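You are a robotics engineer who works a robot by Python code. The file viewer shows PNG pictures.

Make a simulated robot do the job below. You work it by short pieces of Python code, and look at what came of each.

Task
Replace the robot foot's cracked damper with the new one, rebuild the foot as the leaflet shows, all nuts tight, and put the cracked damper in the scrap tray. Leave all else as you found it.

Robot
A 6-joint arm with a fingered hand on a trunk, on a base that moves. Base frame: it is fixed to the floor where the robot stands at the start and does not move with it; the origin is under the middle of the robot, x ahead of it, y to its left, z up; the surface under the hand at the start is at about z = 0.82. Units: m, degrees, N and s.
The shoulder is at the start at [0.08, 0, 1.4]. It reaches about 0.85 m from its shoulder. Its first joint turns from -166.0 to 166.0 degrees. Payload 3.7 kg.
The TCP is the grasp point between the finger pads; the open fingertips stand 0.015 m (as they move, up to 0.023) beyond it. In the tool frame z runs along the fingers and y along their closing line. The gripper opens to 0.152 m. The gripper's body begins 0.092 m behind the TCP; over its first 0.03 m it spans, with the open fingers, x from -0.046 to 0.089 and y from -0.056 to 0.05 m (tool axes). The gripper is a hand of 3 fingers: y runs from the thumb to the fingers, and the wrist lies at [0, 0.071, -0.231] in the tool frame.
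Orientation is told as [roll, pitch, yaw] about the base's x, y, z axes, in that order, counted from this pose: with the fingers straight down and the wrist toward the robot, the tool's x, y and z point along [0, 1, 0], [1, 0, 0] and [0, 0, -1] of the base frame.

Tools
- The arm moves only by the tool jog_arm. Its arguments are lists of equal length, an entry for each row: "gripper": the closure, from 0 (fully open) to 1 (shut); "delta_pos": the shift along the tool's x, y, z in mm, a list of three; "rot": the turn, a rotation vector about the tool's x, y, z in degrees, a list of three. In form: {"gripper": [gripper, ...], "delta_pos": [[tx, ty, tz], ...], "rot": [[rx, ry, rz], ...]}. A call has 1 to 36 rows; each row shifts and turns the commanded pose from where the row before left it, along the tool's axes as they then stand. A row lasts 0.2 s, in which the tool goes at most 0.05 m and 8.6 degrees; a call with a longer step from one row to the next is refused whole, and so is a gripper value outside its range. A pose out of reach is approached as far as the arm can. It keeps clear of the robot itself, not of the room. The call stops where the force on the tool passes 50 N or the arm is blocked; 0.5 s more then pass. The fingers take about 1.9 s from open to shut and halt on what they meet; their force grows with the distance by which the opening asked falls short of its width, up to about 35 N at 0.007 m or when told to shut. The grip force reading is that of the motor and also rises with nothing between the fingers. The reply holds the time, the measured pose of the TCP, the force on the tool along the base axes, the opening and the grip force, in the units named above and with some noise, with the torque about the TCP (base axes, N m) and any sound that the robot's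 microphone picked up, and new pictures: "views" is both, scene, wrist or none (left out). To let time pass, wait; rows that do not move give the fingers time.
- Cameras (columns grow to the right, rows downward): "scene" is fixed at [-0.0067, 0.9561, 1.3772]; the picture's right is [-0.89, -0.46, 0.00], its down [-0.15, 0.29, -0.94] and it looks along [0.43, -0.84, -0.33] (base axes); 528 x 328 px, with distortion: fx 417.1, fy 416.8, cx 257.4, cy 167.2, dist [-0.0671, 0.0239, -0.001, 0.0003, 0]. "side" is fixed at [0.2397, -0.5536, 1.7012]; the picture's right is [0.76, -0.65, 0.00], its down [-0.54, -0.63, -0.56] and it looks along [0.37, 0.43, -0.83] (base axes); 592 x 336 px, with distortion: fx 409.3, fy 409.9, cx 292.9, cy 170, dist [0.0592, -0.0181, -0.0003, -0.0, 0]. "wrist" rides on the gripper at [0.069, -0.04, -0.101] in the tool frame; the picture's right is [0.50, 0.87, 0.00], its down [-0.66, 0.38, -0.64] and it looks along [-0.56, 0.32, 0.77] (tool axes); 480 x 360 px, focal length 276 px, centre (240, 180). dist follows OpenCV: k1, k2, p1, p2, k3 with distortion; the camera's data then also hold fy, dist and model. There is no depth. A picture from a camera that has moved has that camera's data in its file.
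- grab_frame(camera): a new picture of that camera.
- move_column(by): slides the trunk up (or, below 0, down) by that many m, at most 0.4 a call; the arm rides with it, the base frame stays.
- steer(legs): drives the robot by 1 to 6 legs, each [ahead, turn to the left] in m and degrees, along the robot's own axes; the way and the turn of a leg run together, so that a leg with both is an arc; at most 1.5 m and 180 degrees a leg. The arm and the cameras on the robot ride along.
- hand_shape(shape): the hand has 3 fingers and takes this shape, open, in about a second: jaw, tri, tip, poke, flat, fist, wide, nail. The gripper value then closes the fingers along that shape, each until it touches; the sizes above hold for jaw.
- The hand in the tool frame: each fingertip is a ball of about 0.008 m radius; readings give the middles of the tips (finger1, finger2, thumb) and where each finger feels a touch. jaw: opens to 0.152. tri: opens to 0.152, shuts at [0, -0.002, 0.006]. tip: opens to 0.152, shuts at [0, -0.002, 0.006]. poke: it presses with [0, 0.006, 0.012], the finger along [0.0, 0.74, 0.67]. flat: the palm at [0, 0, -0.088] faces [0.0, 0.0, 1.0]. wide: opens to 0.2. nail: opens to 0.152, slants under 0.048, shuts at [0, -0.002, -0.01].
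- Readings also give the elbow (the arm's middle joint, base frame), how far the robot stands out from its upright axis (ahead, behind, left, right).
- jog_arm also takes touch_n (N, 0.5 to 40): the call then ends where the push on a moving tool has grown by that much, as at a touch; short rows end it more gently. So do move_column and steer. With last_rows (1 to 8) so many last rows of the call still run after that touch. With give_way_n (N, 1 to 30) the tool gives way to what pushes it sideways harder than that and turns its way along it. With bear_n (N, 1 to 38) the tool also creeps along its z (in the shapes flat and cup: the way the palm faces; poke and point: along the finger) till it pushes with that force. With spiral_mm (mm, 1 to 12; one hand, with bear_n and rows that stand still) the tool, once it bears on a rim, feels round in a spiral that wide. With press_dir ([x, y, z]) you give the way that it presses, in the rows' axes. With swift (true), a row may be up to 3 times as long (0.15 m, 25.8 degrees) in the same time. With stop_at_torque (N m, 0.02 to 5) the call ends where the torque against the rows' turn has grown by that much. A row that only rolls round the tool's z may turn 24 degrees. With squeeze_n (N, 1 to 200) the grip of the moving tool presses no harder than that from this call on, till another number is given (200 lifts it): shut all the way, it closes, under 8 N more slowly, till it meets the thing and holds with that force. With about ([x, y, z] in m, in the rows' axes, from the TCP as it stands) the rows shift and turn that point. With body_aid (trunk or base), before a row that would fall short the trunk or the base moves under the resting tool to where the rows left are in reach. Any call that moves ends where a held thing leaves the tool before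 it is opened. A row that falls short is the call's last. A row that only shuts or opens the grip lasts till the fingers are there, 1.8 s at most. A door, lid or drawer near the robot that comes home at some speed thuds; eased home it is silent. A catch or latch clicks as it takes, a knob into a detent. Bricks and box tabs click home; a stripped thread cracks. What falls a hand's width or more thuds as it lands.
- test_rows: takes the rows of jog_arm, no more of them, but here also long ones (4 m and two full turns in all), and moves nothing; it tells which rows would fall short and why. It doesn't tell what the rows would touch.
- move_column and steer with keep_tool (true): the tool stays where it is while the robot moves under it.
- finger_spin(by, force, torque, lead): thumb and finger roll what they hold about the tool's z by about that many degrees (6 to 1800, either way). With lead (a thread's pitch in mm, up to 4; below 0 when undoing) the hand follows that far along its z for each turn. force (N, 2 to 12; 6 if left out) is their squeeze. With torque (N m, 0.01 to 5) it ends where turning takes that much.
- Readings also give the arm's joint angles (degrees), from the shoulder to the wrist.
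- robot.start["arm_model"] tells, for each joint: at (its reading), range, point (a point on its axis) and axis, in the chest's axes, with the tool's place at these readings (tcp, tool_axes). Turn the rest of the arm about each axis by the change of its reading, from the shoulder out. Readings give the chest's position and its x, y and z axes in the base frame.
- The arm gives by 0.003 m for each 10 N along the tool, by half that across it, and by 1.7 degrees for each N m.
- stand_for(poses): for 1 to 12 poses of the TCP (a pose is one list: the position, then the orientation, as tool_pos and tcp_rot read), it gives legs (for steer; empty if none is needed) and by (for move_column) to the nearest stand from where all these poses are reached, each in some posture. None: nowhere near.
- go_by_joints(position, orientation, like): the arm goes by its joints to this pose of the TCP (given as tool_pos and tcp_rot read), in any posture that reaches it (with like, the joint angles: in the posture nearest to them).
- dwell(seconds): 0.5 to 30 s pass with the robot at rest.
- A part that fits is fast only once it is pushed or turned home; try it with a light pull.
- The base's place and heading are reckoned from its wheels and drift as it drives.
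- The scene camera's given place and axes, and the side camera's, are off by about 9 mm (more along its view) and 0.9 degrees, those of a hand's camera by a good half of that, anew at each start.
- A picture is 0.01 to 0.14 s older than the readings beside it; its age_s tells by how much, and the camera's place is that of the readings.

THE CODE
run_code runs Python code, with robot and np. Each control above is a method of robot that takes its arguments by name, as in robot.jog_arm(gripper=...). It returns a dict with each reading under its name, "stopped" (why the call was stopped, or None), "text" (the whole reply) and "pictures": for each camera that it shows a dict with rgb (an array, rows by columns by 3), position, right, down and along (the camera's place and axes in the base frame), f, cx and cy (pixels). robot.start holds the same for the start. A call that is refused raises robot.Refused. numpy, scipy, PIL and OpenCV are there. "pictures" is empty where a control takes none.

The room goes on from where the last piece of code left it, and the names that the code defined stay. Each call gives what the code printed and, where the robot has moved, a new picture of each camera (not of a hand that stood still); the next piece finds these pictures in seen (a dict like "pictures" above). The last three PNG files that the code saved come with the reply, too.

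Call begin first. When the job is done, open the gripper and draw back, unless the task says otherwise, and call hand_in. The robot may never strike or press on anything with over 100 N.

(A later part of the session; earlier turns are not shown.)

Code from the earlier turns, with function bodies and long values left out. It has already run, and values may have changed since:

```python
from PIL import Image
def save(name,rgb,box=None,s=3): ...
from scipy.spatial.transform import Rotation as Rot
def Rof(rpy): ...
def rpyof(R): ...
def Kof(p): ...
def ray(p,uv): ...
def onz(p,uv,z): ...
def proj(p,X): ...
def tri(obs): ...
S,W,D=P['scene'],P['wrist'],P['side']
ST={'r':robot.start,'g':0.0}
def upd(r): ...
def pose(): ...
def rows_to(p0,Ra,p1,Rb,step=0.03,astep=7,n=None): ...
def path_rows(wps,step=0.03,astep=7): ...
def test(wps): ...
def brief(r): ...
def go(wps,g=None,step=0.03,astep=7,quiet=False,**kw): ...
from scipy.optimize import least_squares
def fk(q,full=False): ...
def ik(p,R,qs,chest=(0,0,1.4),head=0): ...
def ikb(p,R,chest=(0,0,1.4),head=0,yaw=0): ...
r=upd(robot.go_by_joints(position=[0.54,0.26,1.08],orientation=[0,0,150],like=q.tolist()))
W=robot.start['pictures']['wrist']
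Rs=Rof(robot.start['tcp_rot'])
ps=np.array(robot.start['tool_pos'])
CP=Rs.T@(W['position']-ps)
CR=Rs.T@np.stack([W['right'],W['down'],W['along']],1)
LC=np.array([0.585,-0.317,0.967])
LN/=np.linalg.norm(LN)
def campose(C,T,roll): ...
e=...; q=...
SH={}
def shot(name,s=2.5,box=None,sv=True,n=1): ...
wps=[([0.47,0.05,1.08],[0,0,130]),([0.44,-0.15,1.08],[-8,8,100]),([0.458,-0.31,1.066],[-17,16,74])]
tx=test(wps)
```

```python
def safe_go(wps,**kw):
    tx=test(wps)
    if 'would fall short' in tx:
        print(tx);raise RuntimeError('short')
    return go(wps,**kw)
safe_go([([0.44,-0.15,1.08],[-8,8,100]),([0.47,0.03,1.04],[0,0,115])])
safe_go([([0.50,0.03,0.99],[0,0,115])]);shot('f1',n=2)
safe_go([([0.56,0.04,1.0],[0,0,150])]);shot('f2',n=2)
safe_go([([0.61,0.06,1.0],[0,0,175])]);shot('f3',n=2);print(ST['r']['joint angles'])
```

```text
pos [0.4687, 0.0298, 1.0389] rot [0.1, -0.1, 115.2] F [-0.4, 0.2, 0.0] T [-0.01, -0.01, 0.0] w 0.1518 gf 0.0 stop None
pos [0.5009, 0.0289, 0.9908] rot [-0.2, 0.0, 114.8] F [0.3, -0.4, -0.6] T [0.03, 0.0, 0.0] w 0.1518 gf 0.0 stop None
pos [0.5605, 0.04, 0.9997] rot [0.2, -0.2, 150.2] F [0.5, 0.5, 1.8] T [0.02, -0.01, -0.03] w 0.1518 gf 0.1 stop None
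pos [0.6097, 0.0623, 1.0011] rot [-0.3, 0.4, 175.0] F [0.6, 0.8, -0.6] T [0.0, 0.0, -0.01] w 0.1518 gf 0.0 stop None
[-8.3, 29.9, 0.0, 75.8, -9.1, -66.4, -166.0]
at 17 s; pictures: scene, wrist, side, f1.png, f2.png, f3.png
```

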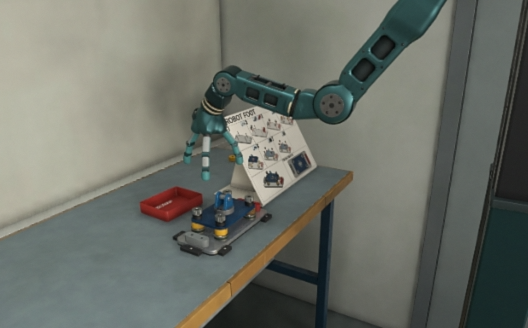

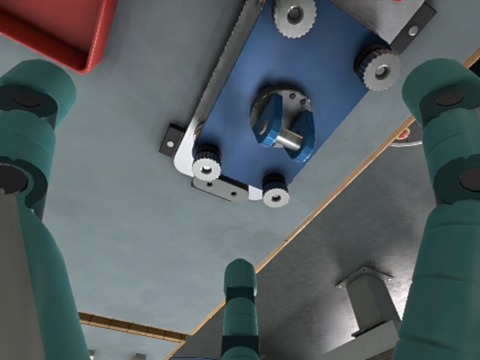

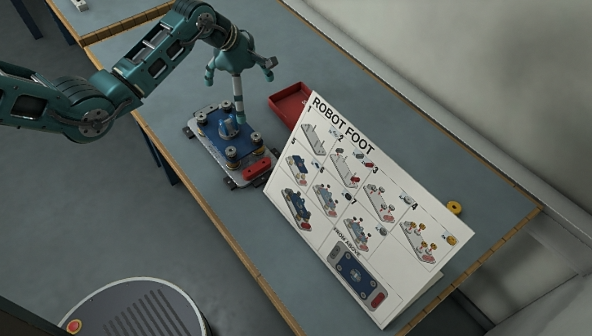

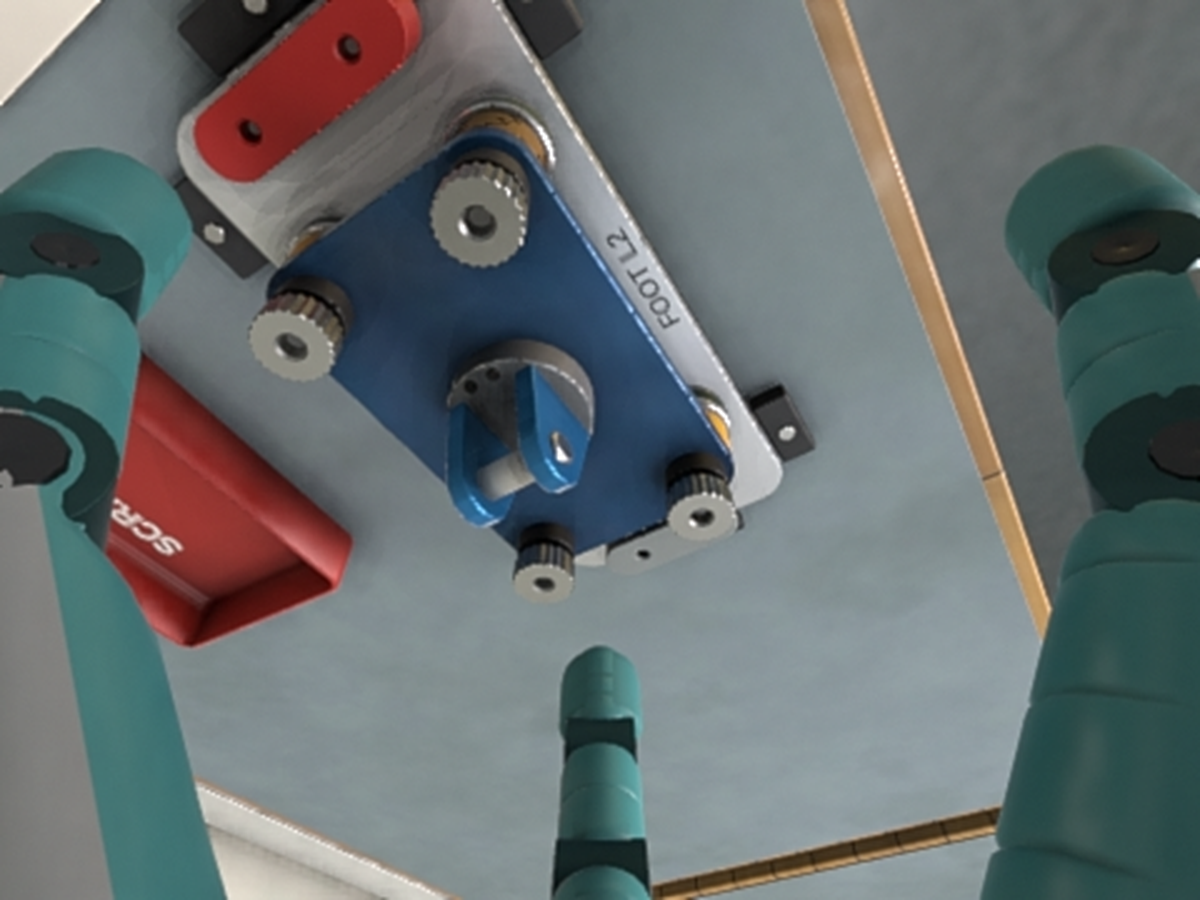

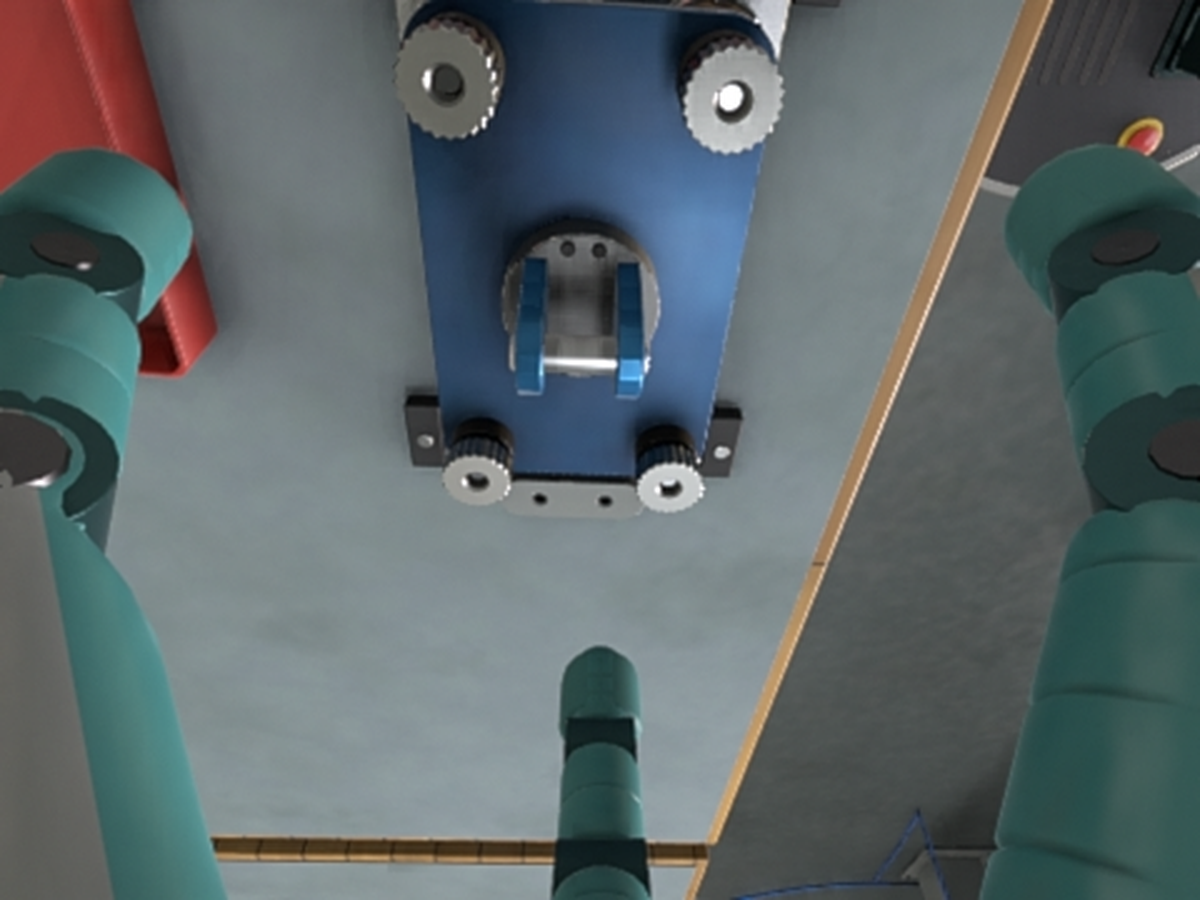

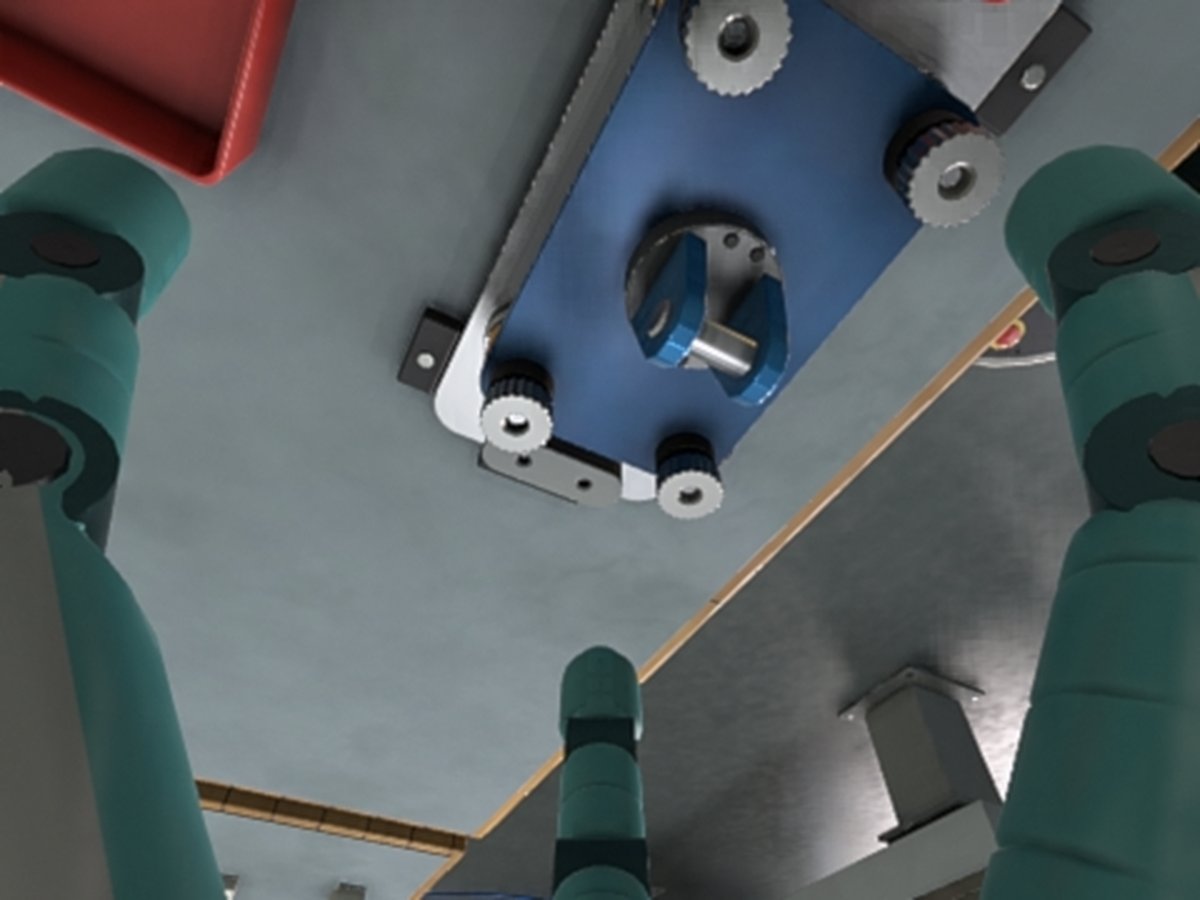

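```python
for i in range(4):
    f=robot.grab_frame(camera='wrist');p=f['pictures']['wrist'];print(p['position'],p['along'],p['right'])
for i in range(4):
    r=upd(robot.dwell(seconds=0.5));brief(r)
SH['s0']=dict(robot.start['pictures']['wrist']);SH['s0']['tp']=ps;SH['s0']['tR']=Rs
for k in ('s0','f1','f2','f3'):
    p=SH[k];print(k,p['tR'].T@(p['position']-p['tp']),p['tR'].T@p['along'],p['tR'].T@p['right'])
```

```text
[ 0.6437 -0.0114  1.1022] [-0.269   0.5855 -0.7647] [-0.9055 -0.4243 -0.0064]
[ 0.6437 -0.0114  1.1022] [-0.269   0.5855 -0.7647] [-0.9055 -0.4243 -0.0064]
[ 0.6437 -0.0114  1.1022] [-0.269   0.5855 -0.7647] [-0.9055 -0.4243 -0.0064]
[ 0.6437 -0.0114  1.1022] [-0.269   0.5855 -0.7647] [-0.9055 -0.4243 -0.0064]
pos [0.6102, 0.0622, 1.0008] rot [-0.4, 0.4, 174.9] F [-0.3, 1.8, 0.8] T [0.0, 0.01, 0.0] w 0.1518 gf 0.0 stop None
pos [0.61, 0.0623, 1.0009] rot [-0.4, 0.3, 174.9] F [-0.7, 0.2, -0.2] T [-0.01, -0.04, -0.03] w 0.1518 gf 0.0 stop None
pos [0.6099, 0.0623, 1.001] rot [-0.4, 0.3, 174.9] F [1.1, 0.3, 0.1] T [0.01, -0.01, 0.02] w 0.1518 gf 0.0 stop None
pos [0.6099, 0.0623, 1.0009] rot [-0.4, 0.3, 174.9] F [0.9, 0.2, 0.3] T [0.0, 0.01, -0.04] w 0.1518 gf 0.1 stop None
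s0 [ 0.0696 -0.0395 -0.1017] [-0.5586  0.3226  0.7641] [0.5011 0.8654 0.001 ]
f1 [ 0.0691 -0.0393 -0.1023] [-0.5556  0.322   0.7666] [ 0.4989  0.8666 -0.0024]
f2 [ 0.0687 -0.0391 -0.1017] [-0.5587  0.3223  0.7642] [ 0.4997  0.8662 -0.    ]
f3 [ 0.0699 -0.041  -0.1012] [-0.5558  0.3243  0.7654] [ 0.5016  0.8651 -0.0023]
at 19 s; pictures: scene, wrist, side
```

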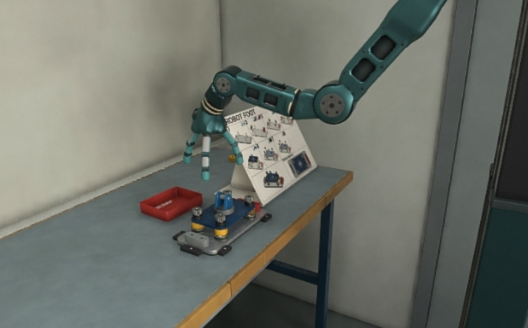

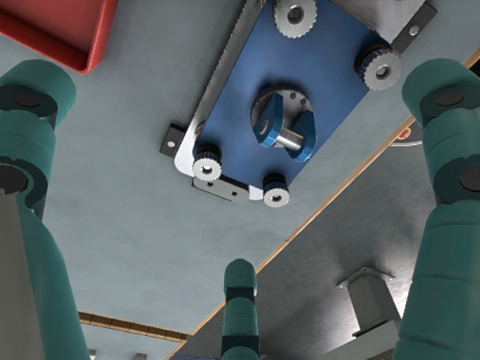

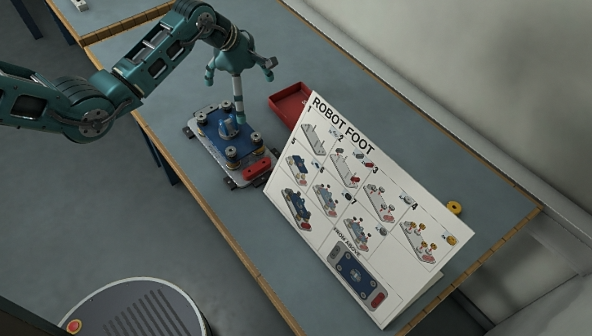

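```python
safe_go([([0.55,0.02,1.08],[0,0,140])]);shot('f4',n=2)
safe_go([([0.48,0.07,1.0],[0,-15,100])]);shot('f5',n=2)
safe_go([([0.56,0.10,0.99],[-25,0,140])]);shot('f6',n=2)
```

```text
pos [0.5474, 0.0199, 1.081] rot [-0.1, 0.0, 139.8] F [0.4, 0.3, -0.6] T [-0.01, -0.01, 0.01] w 0.1518 gf 0.0 stop None
pos [0.481, 0.0688, 1.0] rot [0.2, -14.9, 100.2] F [-0.3, 0.1, 0.8] T [-0.03, 0.01, 0.02] w 0.1518 gf 0.1 stop None
pos [0.5605, 0.1002, 0.9891] rot [-24.8, 0.2, 140.3] F [-0.5, 0.2, -0.1] T [-0.02, -0.02, 0.0] w 0.1518 gf 0.0 stop None
at 24 s; pictures: scene, wrist, side, f4.png, f5.png, f6.png
```

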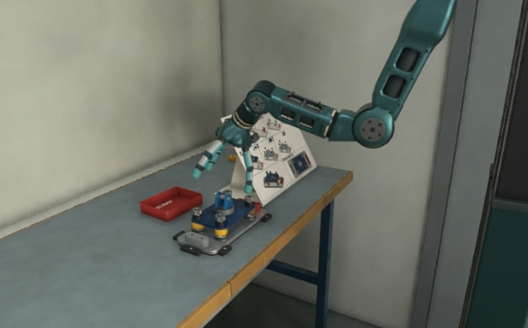

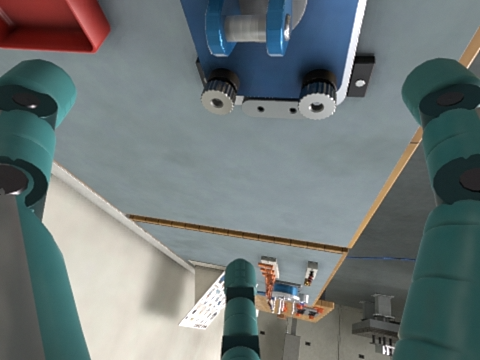

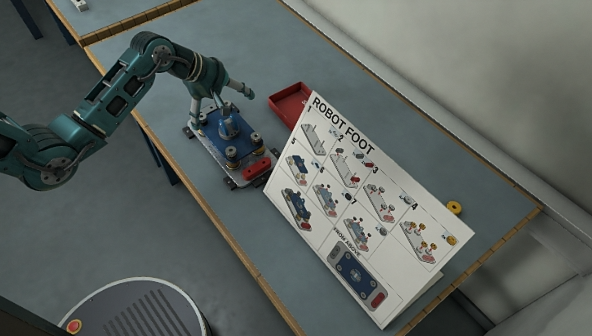

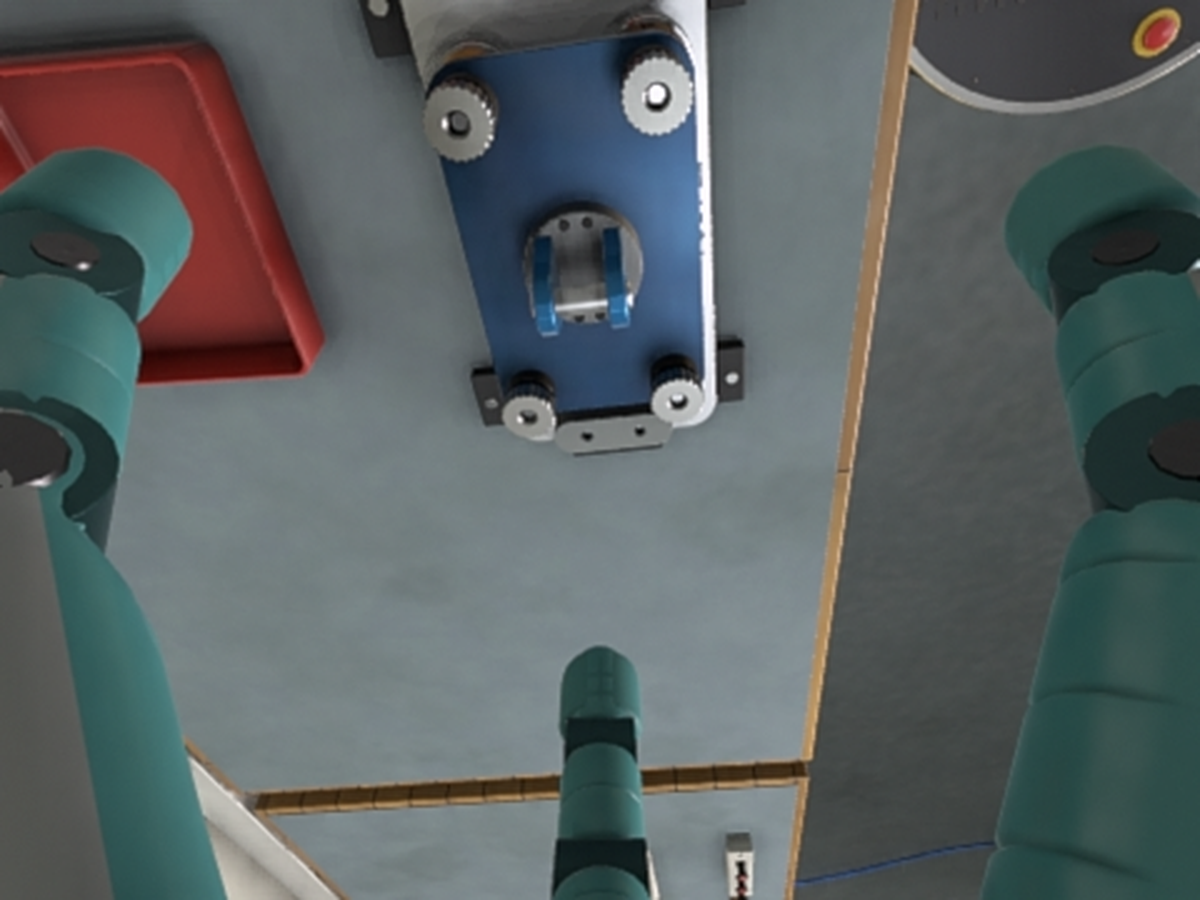

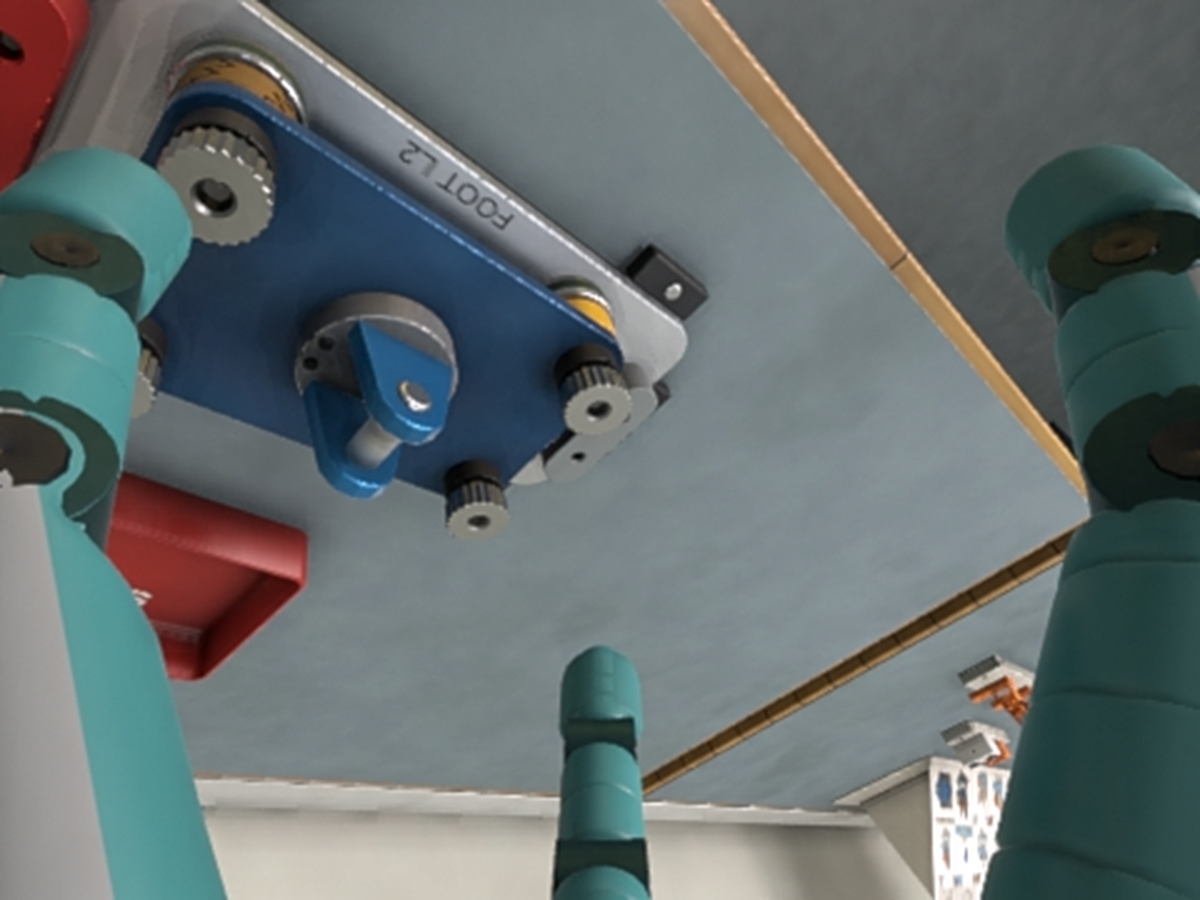

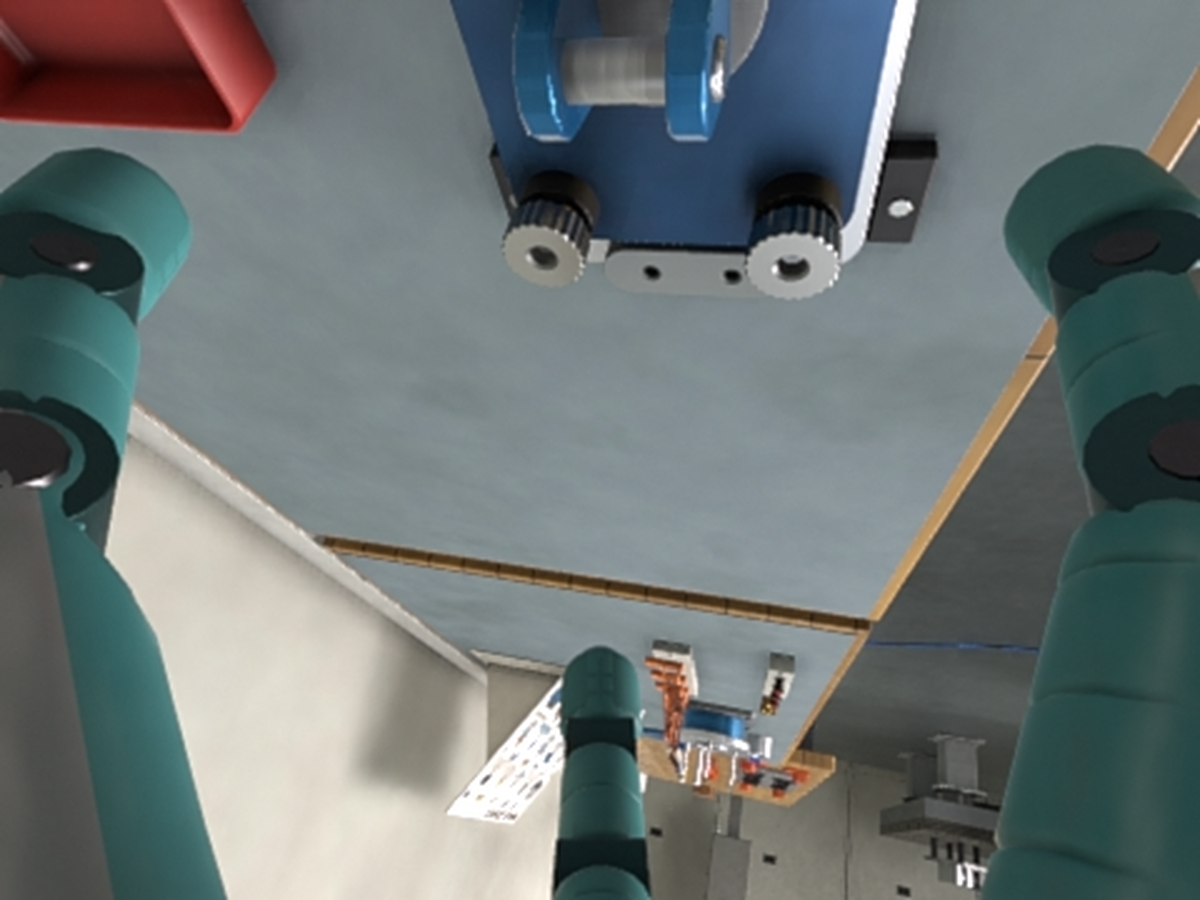

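```python
safe_go([([0.55,0.10,1.0],[0,0,140])])
OB={'f1':dict(NR=(480,217),FR=(293,344),NL=(701,516),FL=(544,583),cNL=(787,433),cFR=(214,232),r1=(349,47),r2=(251,130),gF=(643,554)),
'f2':dict(FR=(444,81),NR=(732,99),FL=(477,481),NL=(669,487),cFL=(425,441),cNL=(722,452),gF=(540,499),gN=(605,500)),
'f3':dict(FR=(736,36),NR=(956,178),FL=(516,423),NL=(690,495),cFL=(425,360),cNR=(1033,76),gF=(523,460),gN=(584,484)),
'f4':dict(FR=(457,123),NR=(657,95),FL=(528,416),NL=(678,401),cFL=(491,403),cNL=(732,378),cFR=(378,6),gF=(587,436),gN=(640,431)),
'f5':dict(NR=(213,197),NL=(598,410),FL=(477,522),cNL=(674,291),gF=(577,456)),
'f6':dict(FL=(542,257),NL=(792,266),cNL=(901,208),gF=(652,272),gN=(732,276))}
OB={k:{n:np.array(v)/2.5 for n,v in d.items()} for k,d in OB.items()}
OB['s0']={n:np.array(v)/4+70 for n,v in dict(NL=(432,431),FL=(671,541),NR=(254,707),FR=(459,775),cNL=(404,150),cFL=(819,378),cNR=(178,576),gN=(607,241),gF=(703,294)).items()}
def corr(p,x):
    Rc=np.stack([p['right'],p['down'],p['along']],1)
    q=dict(p);q['position']=np.array(p['position'])+Rc@x[:3]
    Rn=Rc@Rot.from_rotvec(x[3:6]).as_matrix()
    q['right'],q['down'],q['along']=Rn.T
    if len(x)>6: q['f']=p['f']*(1+x[6])
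    return q
names=sorted({n for d in OB.values() for n in d if sum(n in e for e in OB.values())>1})
X0=np.array([tri([(SH[k],d[n]) for k,d in OB.items() if n in d])[0] for n in names])
def ba(nx=6):
    def res(v):
        x=v[:nx];X=v[nx:].reshape(-1,3);o=[]
        for k,d in OB.items():
            q=corr(SH[k],x)
            for n,uv in d.items():
                if n in names:o+=list(proj(q,X[names.index(n)])[0]-uv)
        return np.r_[o,x[:3]/0.005*.3,x[3:6]/0.01*.3]
    s=least_squares(res,np.r_[np.zeros(nx),X0.ravel()],x_scale=0.001)
    cov=np.linalg.inv(s.jac.T@s.jac)*np.mean(s.fun**2)
    print('rms',np.sqrt(np.mean(s.fun**2)),'x',s.x[:nx],'sd',np.sqrt(np.diag(cov))[:nx+3])
    return s.x[:nx],dict(zip(names,s.x[nx:].reshape(-1,3))),s
XC,PTS,s=ba(6)
for n in names: print(n,PTS[n])
_=ba(7)
print(s.fun.round(1))
```

```text
pos [0.5489, 0.1004, 1.0003] rot [0.3, -0.1, 139.9] F [-0.8, 0.3, -0.9] T [-0.01, -0.03, -0.02] w 0.1518 gf 0.0 stop None
rms 0.45525112794797584 x [-0.0011 -0.0049 -0.0033  0.0076  0.0052  0.0049] sd [0.0005 0.0008 0.0006 0.0015 0.0016 0.002  0.0003 0.0003 0.0009]
FL [0.6081 0.1392 0.8972]
FR [ 0.6011 -0.0027  0.895 ]
NL [0.531  0.1435 0.897 ]
NR [0.5236 0.0012 0.8961]
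cFL [0.6463 0.1727 0.8302]
cFR [ 0.6344 -0.0402  0.8299]
cNL [0.4956 0.1806 0.831 ]
cNR [ 0.4842 -0.0324  0.8275]
gF [0.5882 0.193  0.8514]
gN [0.5557 0.1946 0.8516]
rms 0.447809115040309 x [-0.0011 -0.0051 -0.0052  0.0073  0.0049  0.0042  0.0083] sd [0.0005 0.0008 0.0012 0.0015 0.0016 0.002  0.0044 0.0003 0.0003 0.0009]
[-1.2  1.2 -0.4 -0.1  0.2  0.  -0.3  0.2  0.1 -0.2  0.1  0.1 -0.1 -0.
  0.1  0.2 -0.1 -0.3 -0.3 -0.3  0.3 -0.1 -0.4 -0.2  0.2 -0.  -0.  -0.3
  0.1  0.2  0.8  0.2  0.5  1.   0.8  0.8  0.7  0.3  1.   0.2  0.1  0.
  1.1  0.5  1.   0.4 -0.7  0.2 -0.7  0.3 -0.4  0.6 -0.5  0.3 -0.8  0.4
 -0.2  0.3 -0.  -0.1 -0.5  0.3 -0.5  0.2  0.1 -1.4  0.2 -0.3  0.3 -0.1
  0.   0.   0.2  0.2  0.  -0.7 -0.8 -0.2 -0.5 -0.1 -0.5 -0.3 -0.3 -0.4
  0.  -0.2  0.5 -0.  -0.2 -0.7  0.8 -0.9 -0.4 -0.1  0.3 -0.2  0.1 -0.
  0.4 -0.2  0.3 -0.3 -0.1 -0.3 -0.2  0.2  0.2  0.1]
at 25 s; pictures: scene, wrist, side
```

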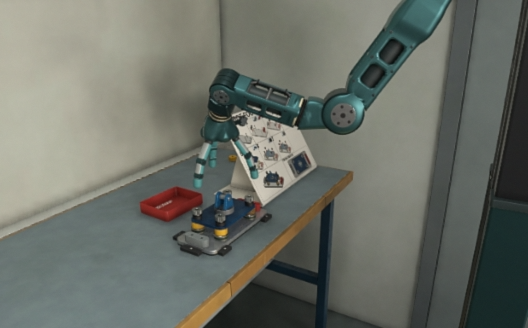

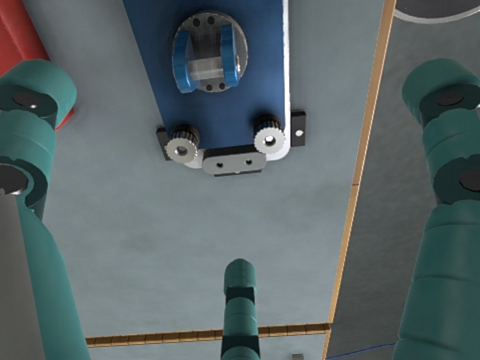

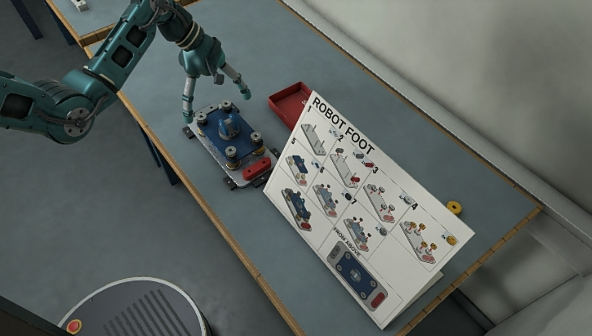

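```python
from PIL import ImageDraw
def C(p): return corr(SH[p] if isinstance(p,str) else p,XC)
def ring(c,r,z,n=60):
    t=np.linspace(0,2*np.pi,n);return np.stack([c[0]+r*np.cos(t),c[1]+r*np.sin(t),np.full(n,z)],1)
def over(k,curves,center=None,half=45,s=10,name=None,pts=[],raw=False,gain=1):
    q=C(k) if not raw else k
    uv=proj(q,center)[0] if len(center)==3 else center
    x0,y0=int(uv[0]-half),int(uv[1]-half)
    rgb=q['rgb'] if gain==1 else (255*(q['rgb']/255.)**(1/gain)).astype(np.uint8)
    im=Image.fromarray(rgb).crop((x0,y0,x0+2*half,y0+2*half)).resize((2*half*s,2*half*s),Image.BICUBIC)
    d=ImageDraw.Draw(im)
    cols=['red','lime','cyan','magenta','yellow','white','orange']
    for i,c in enumerate(curves):
        u=(proj(q,c)-[x0,y0])*s
        for a in u: d.ellipse([a[0]-1.2,a[1]-1.2,a[0]+1.2,a[1]+1.2],fill=cols[i%7])
    for P_ in pts:
        a=(proj(q,P_)[0]-[x0,y0])*s;d.line([a[0]-6,a[1],a[0]+6,a[1]],fill='red');d.line([a[0],a[1]-6,a[0],a[1]+6],fill='red')
    if name: im.save(name)
    return im,(x0,y0)
def stack(c): return [ring(c,0.0135,0.8965),ring(c,0.0135,0.882),ring(c,0.0135,0.872),ring(c,0.018,0.862),ring(c,0.018,0.848),ring(c,0.02,0.836)]
over('s0',stack(PTS['NL']),np.r_[PTS['NL'][:2],0.868],35,14,'a.png')
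over('f5',stack(PTS['NR']),np.r_[PTS['NR'][:2],0.868],50,10,'b.png')
over('f5',stack(PTS['NL']),np.r_[PTS['NL'][:2],0.868],35,14,'c.png');
```

```text
at 25 s; pictures: a.png, b.png, c.png
```

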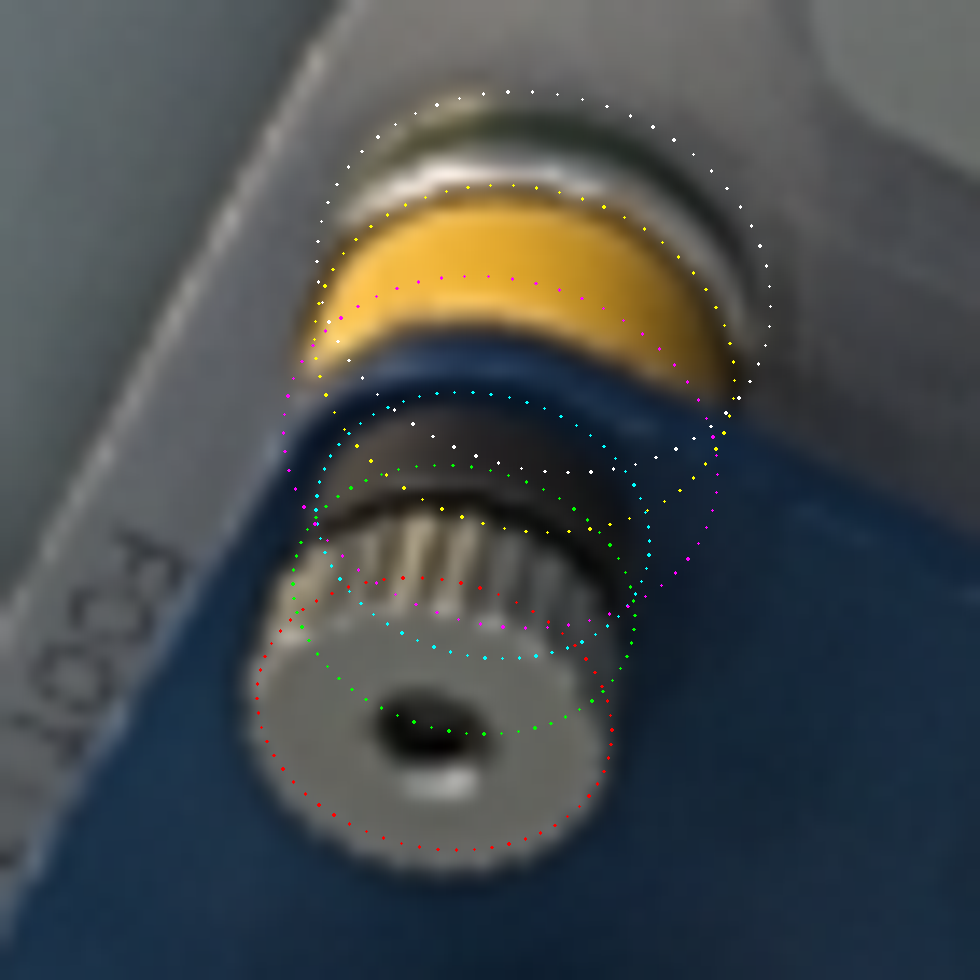

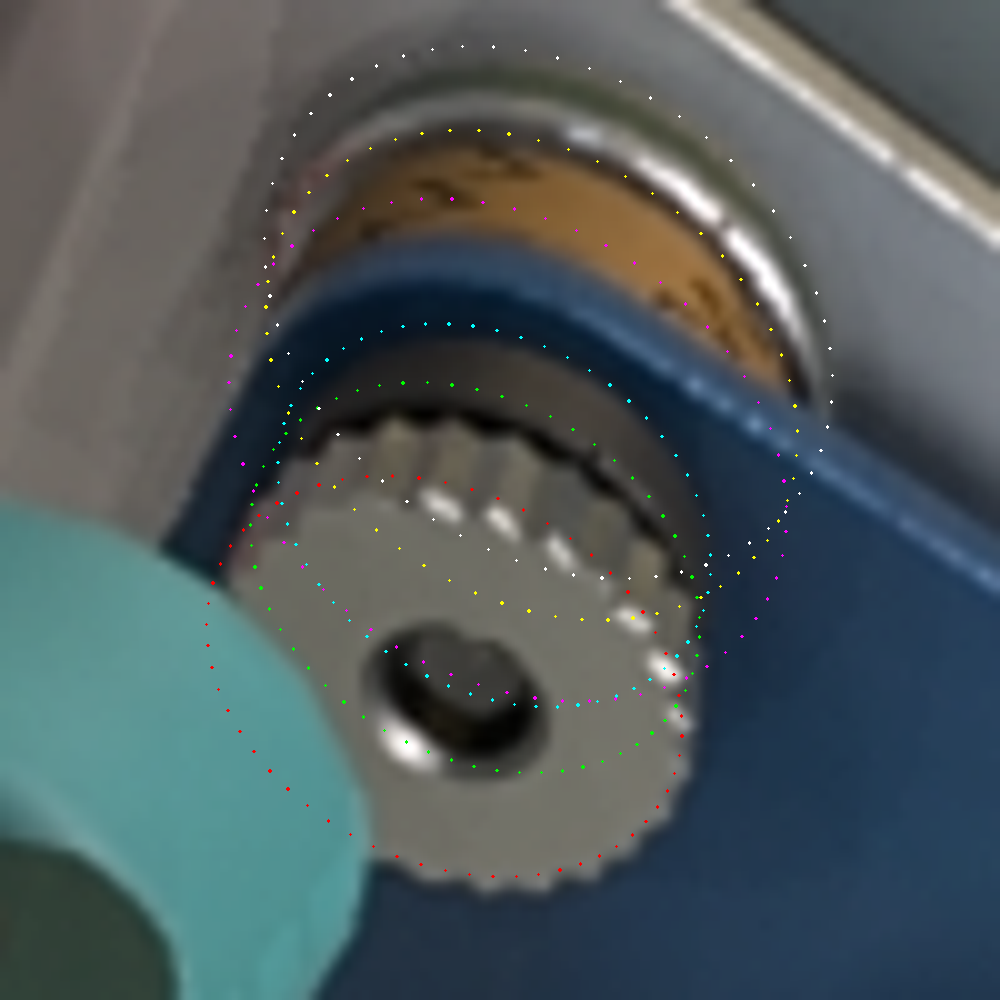

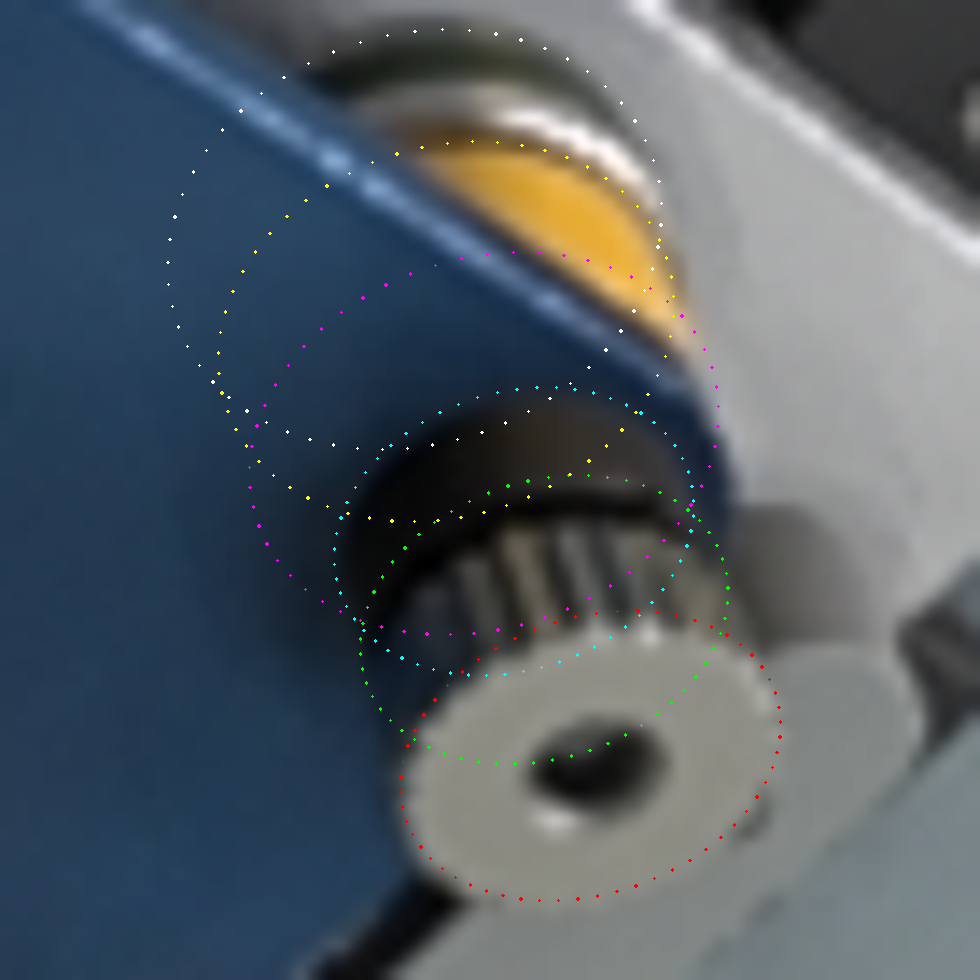

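```python
def search(Cc,T,chest=None,rolls=range(0,360,30)):
    chest=ST['r']['chest position'];head=ST['r']['robot x, y, heading'][2]
    for roll in rolls:
        p,R=campose(np.array(Cc,float),T,roll)
        q,e=ik(p,R,ST['r']['joint angles'],chest,head)
        if e<1: print(roll,p,rpyof(R).round(0),q,e)
print('trunk');search([0.55,0.2,1.1],[0,0,0.8])
print('under');search([0.25,0.2,1.0],[0.45,-0.4,0.3])
print('damper');search([0.68,0.08,1.2],[0.84,-0.44,0.83])
for uv in [(290,297),(350,322),(265,290)]: print('floor',onz(S,uv,0))
for uv in [(320,328),(328,200)]: print('leg',onz(S,uv,0.0),onz(S,uv,0.3),onz(S,uv,0.78))
for uv in [(140,278),(60,325),(210,330)]: print('base',onz(D,uv,0.3))
```

```text
trunk
under
210 [0.2781 0.1212 0.9013] [ 12. -16. -36.] [ -24.  -18.    0.  116.   26. -101.   59.] 0.0
300 [0.2818 0.1178 0.9052] [  69.   -8. -122.] [ -94.  -13.    0.   80.  -72.  -78. -152.] 0.0
330 [0.2808 0.1161 0.9065] [  79.   10. -144.] [ -89.    8.    0.   40.  -80.  -97. -123.] 0.0
damper
210 [ 0.7125 -0.0195  1.1239] [  3. -27. -34.] [   1.   67.    0.   29.   10. -105.   34.] 0.0
330 [ 0.7146 -0.0233  1.1303] [  92.    6. -144.] [ -15.   32.    0.   48. -117.  -33. -148.] 0.0
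floor [ 0.6836 -0.7588  0.    ]
floor [ 0.3449 -0.7088  0.    ]
floor [ 0.8287 -0.7535  0.    ]
leg [ 0.4615 -0.6029  0.    ] [ 0.3595 -0.2633  0.3   ] [0.1963 0.28   0.78  ]
leg [ 0.9071 -2.0701  0.    ] [ 0.7081 -1.4109  0.3   ] [ 0.3896 -0.3562  0.78  ]
base [0.1632 0.1724 0.3   ]
base [-0.1039  0.2019  0.3   ]
base [ 0.2491 -0.1306  0.3   ]
at 25 s; pictures: none, as the robot has not moved
```

```python
def search(Cc,T,rolls=range(0,360,45)):
    chest=ST['r']['chest position'];head=ST['r']['robot x, y, heading'][2]
    for roll in rolls:
        p,R=campose(np.array(Cc,float),T,roll)
        for sd in (ST['r']['joint angles'],[-30,30,0,70,40,-80,100],[-30,30,0,70,0,-80,0]):
            q,e=ik(p,R,sd,chest,head)
            if e<1: print(roll,p,rpyof(R).round(0),q,e);break
print('trunk');search([0.5,0.4,1.1],[0.1,-0.1,0.7])
print('trunk2');search([0.3,0.5,1.05],[0.2,-0.2,0.6])
```

```text
trunk
180 [0.4325 0.3165 1.0277] [-16.  -9. -68.] [ -36.   43.    0.   57.   35. -103.  117.] 0.0
225 [0.4348 0.3141 1.0285] [  14.  -35. -104.] [-51.  40.   0.  62.  -8. -92. 146.] 0.0
trunk2
180 [0.2844 0.3944 0.9768] [-15.  -9. -37.] [ -57.   37.    0.   57.   33. -103.  106.] 0.0
225 [0.2876 0.3935 0.9776] [ 14. -35. -74.] [-73.  30.   0.  70.  -6. -88. 138.] 0.0
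at 25 s; pictures: none, as the robot has not moved
```

```python
safe_go([([0.5,0.36,1.1],[0,0,160])])
r=upd(robot.go_by_joints(position=[0.435,0.36,1.06],orientation=[-16,-9,-68],like=[-36,43,0,57,35,-103,117]));brief(r)
p=shot('t1',sv=False);save('a.png',p['rgb'][::-1,::-1],None,2.5)
```

```text
pos [0.5001, 0.3595, 1.1004] rot [-0.4, 0.2, 159.9] F [0.6, 0.9, 0.8] T [0.02, -0.05, 0.01] w 0.1518 gf 0.0 stop None
pos [0.4349, 0.3594, 1.0587] rot [-16.1, -9.3, -68.0] F [0.8, -0.1, 0.8] T [0.0, -0.01, 0.0] w 0.1518 gf 0.0 stop None
at 33 s; pictures: scene, wrist, side, a.png
```

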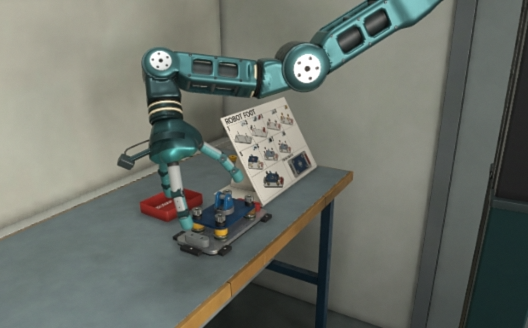

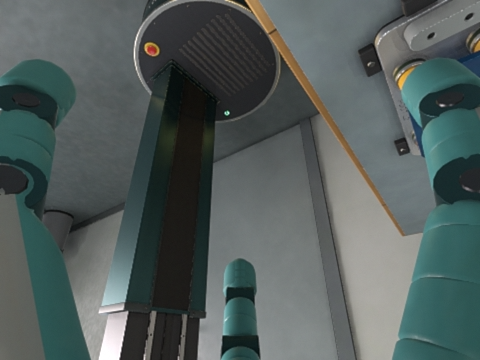

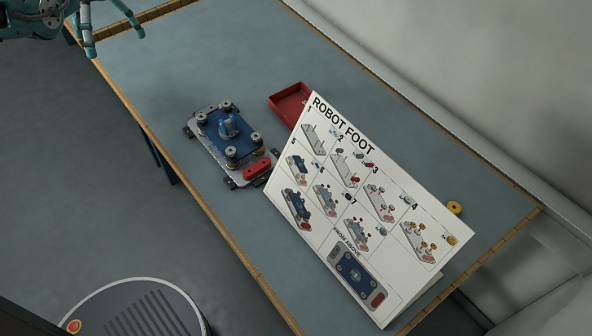

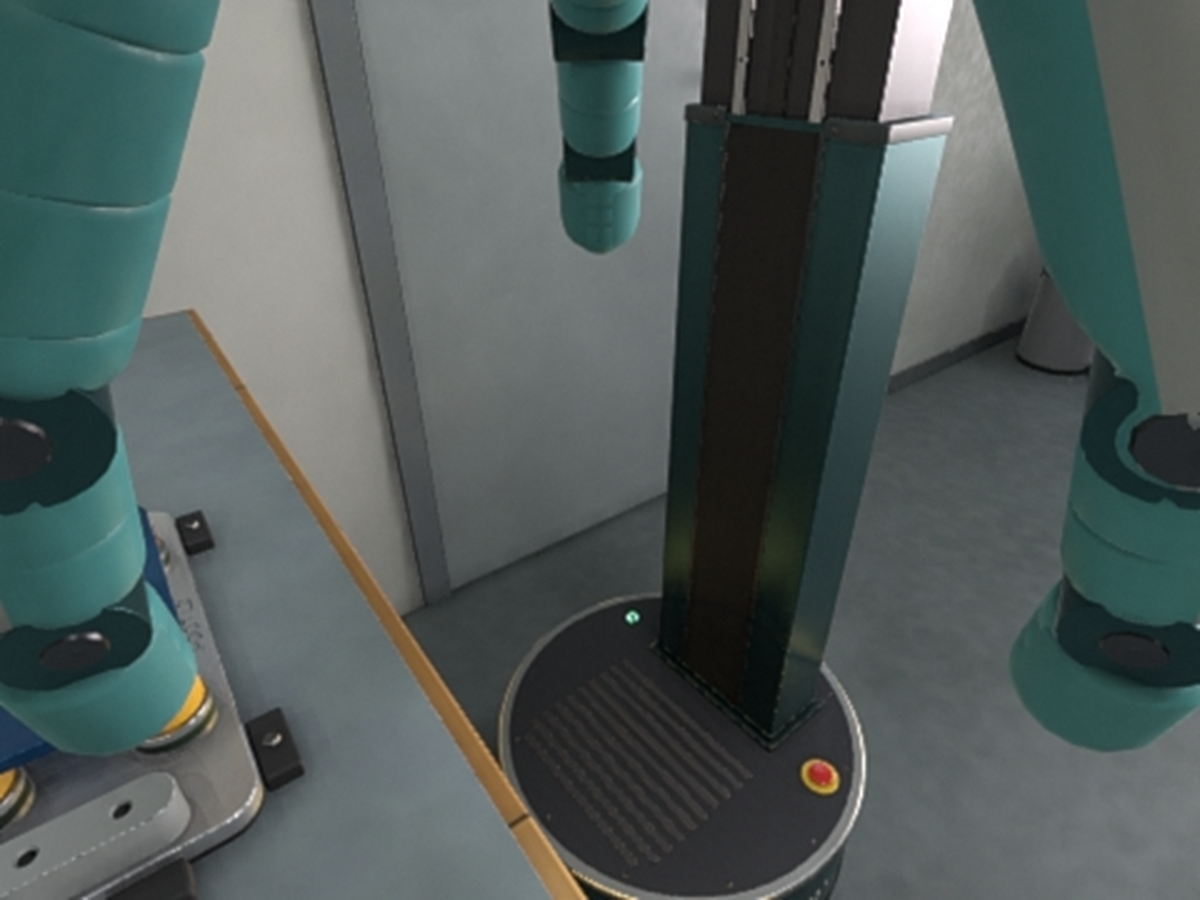

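```python
print(onz(C('t1'),((1200-770)/2.5,(900-748)/2.5),0.3),onz(C('t1'),((1200-655)/2.5,(900-648)/2.5),0.3))
search([0.2,0.3,0.92],[0.55,-0.3,0.3],rolls=(180,210,240))
search([0.15,0.4,0.9],[0.6,-0.1,0.3],rolls=(180,210,240))
```

```text
[-0.0289  0.1398  0.3   ] [-0.0294 -0.0859  0.3   ]
180 [0.2467 0.219  0.8306] [-7. -4.  0.] [ -48.    7.    0.   74.   23. -110.   53.] 0.0
210 [0.2488 0.2199 0.8308] [  8. -21. -23.] [-54.  -8.   0.  93.  20. -83.  71.] 0.0
240 [0.2508 0.22   0.8319] [ 31. -29. -53.] [-73. -16.   0.  92.  -3. -49. 109.] 0.0
180 [0.2122 0.3301 0.8106] [-7. -4. 12.] [-64.  27.   0.  38.  24. -93.  50.] 0.0
210 [0.214  0.3315 0.8108] [  8. -21. -11.] [-70.   7.   0.  72.  21. -76.  72.] 0.0
240 [0.216  0.332  0.8119] [ 31. -29. -41.] [-83.  -1.   0.  74.  -2. -45. 108.] 0.0
at 33 s; pictures: none, as the robot has not moved
```

```python
safe_go([([0.28,0.36,1.0],[0,-15,-35]),([0.22,0.33,0.92],[5,-20,-18]),([0.214,0.3315,0.82],[8,-21,-11])])
p=shot('t2',sv=False);save('a.png',(255*(p['rgb'][::-1,::-1]/255.)**0.7).astype(np.uint8),None,2.5)
```

```text
pos [0.2144, 0.3348, 0.8202] rot [8.6, -21.1, -11.2] F [-0.2, -0.5, 0.1] T [-0.03, -0.01, 0.02] w 0.1518 gf 0.0 stop None
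at 36 s; pictures: scene, wrist, side, a.png
```

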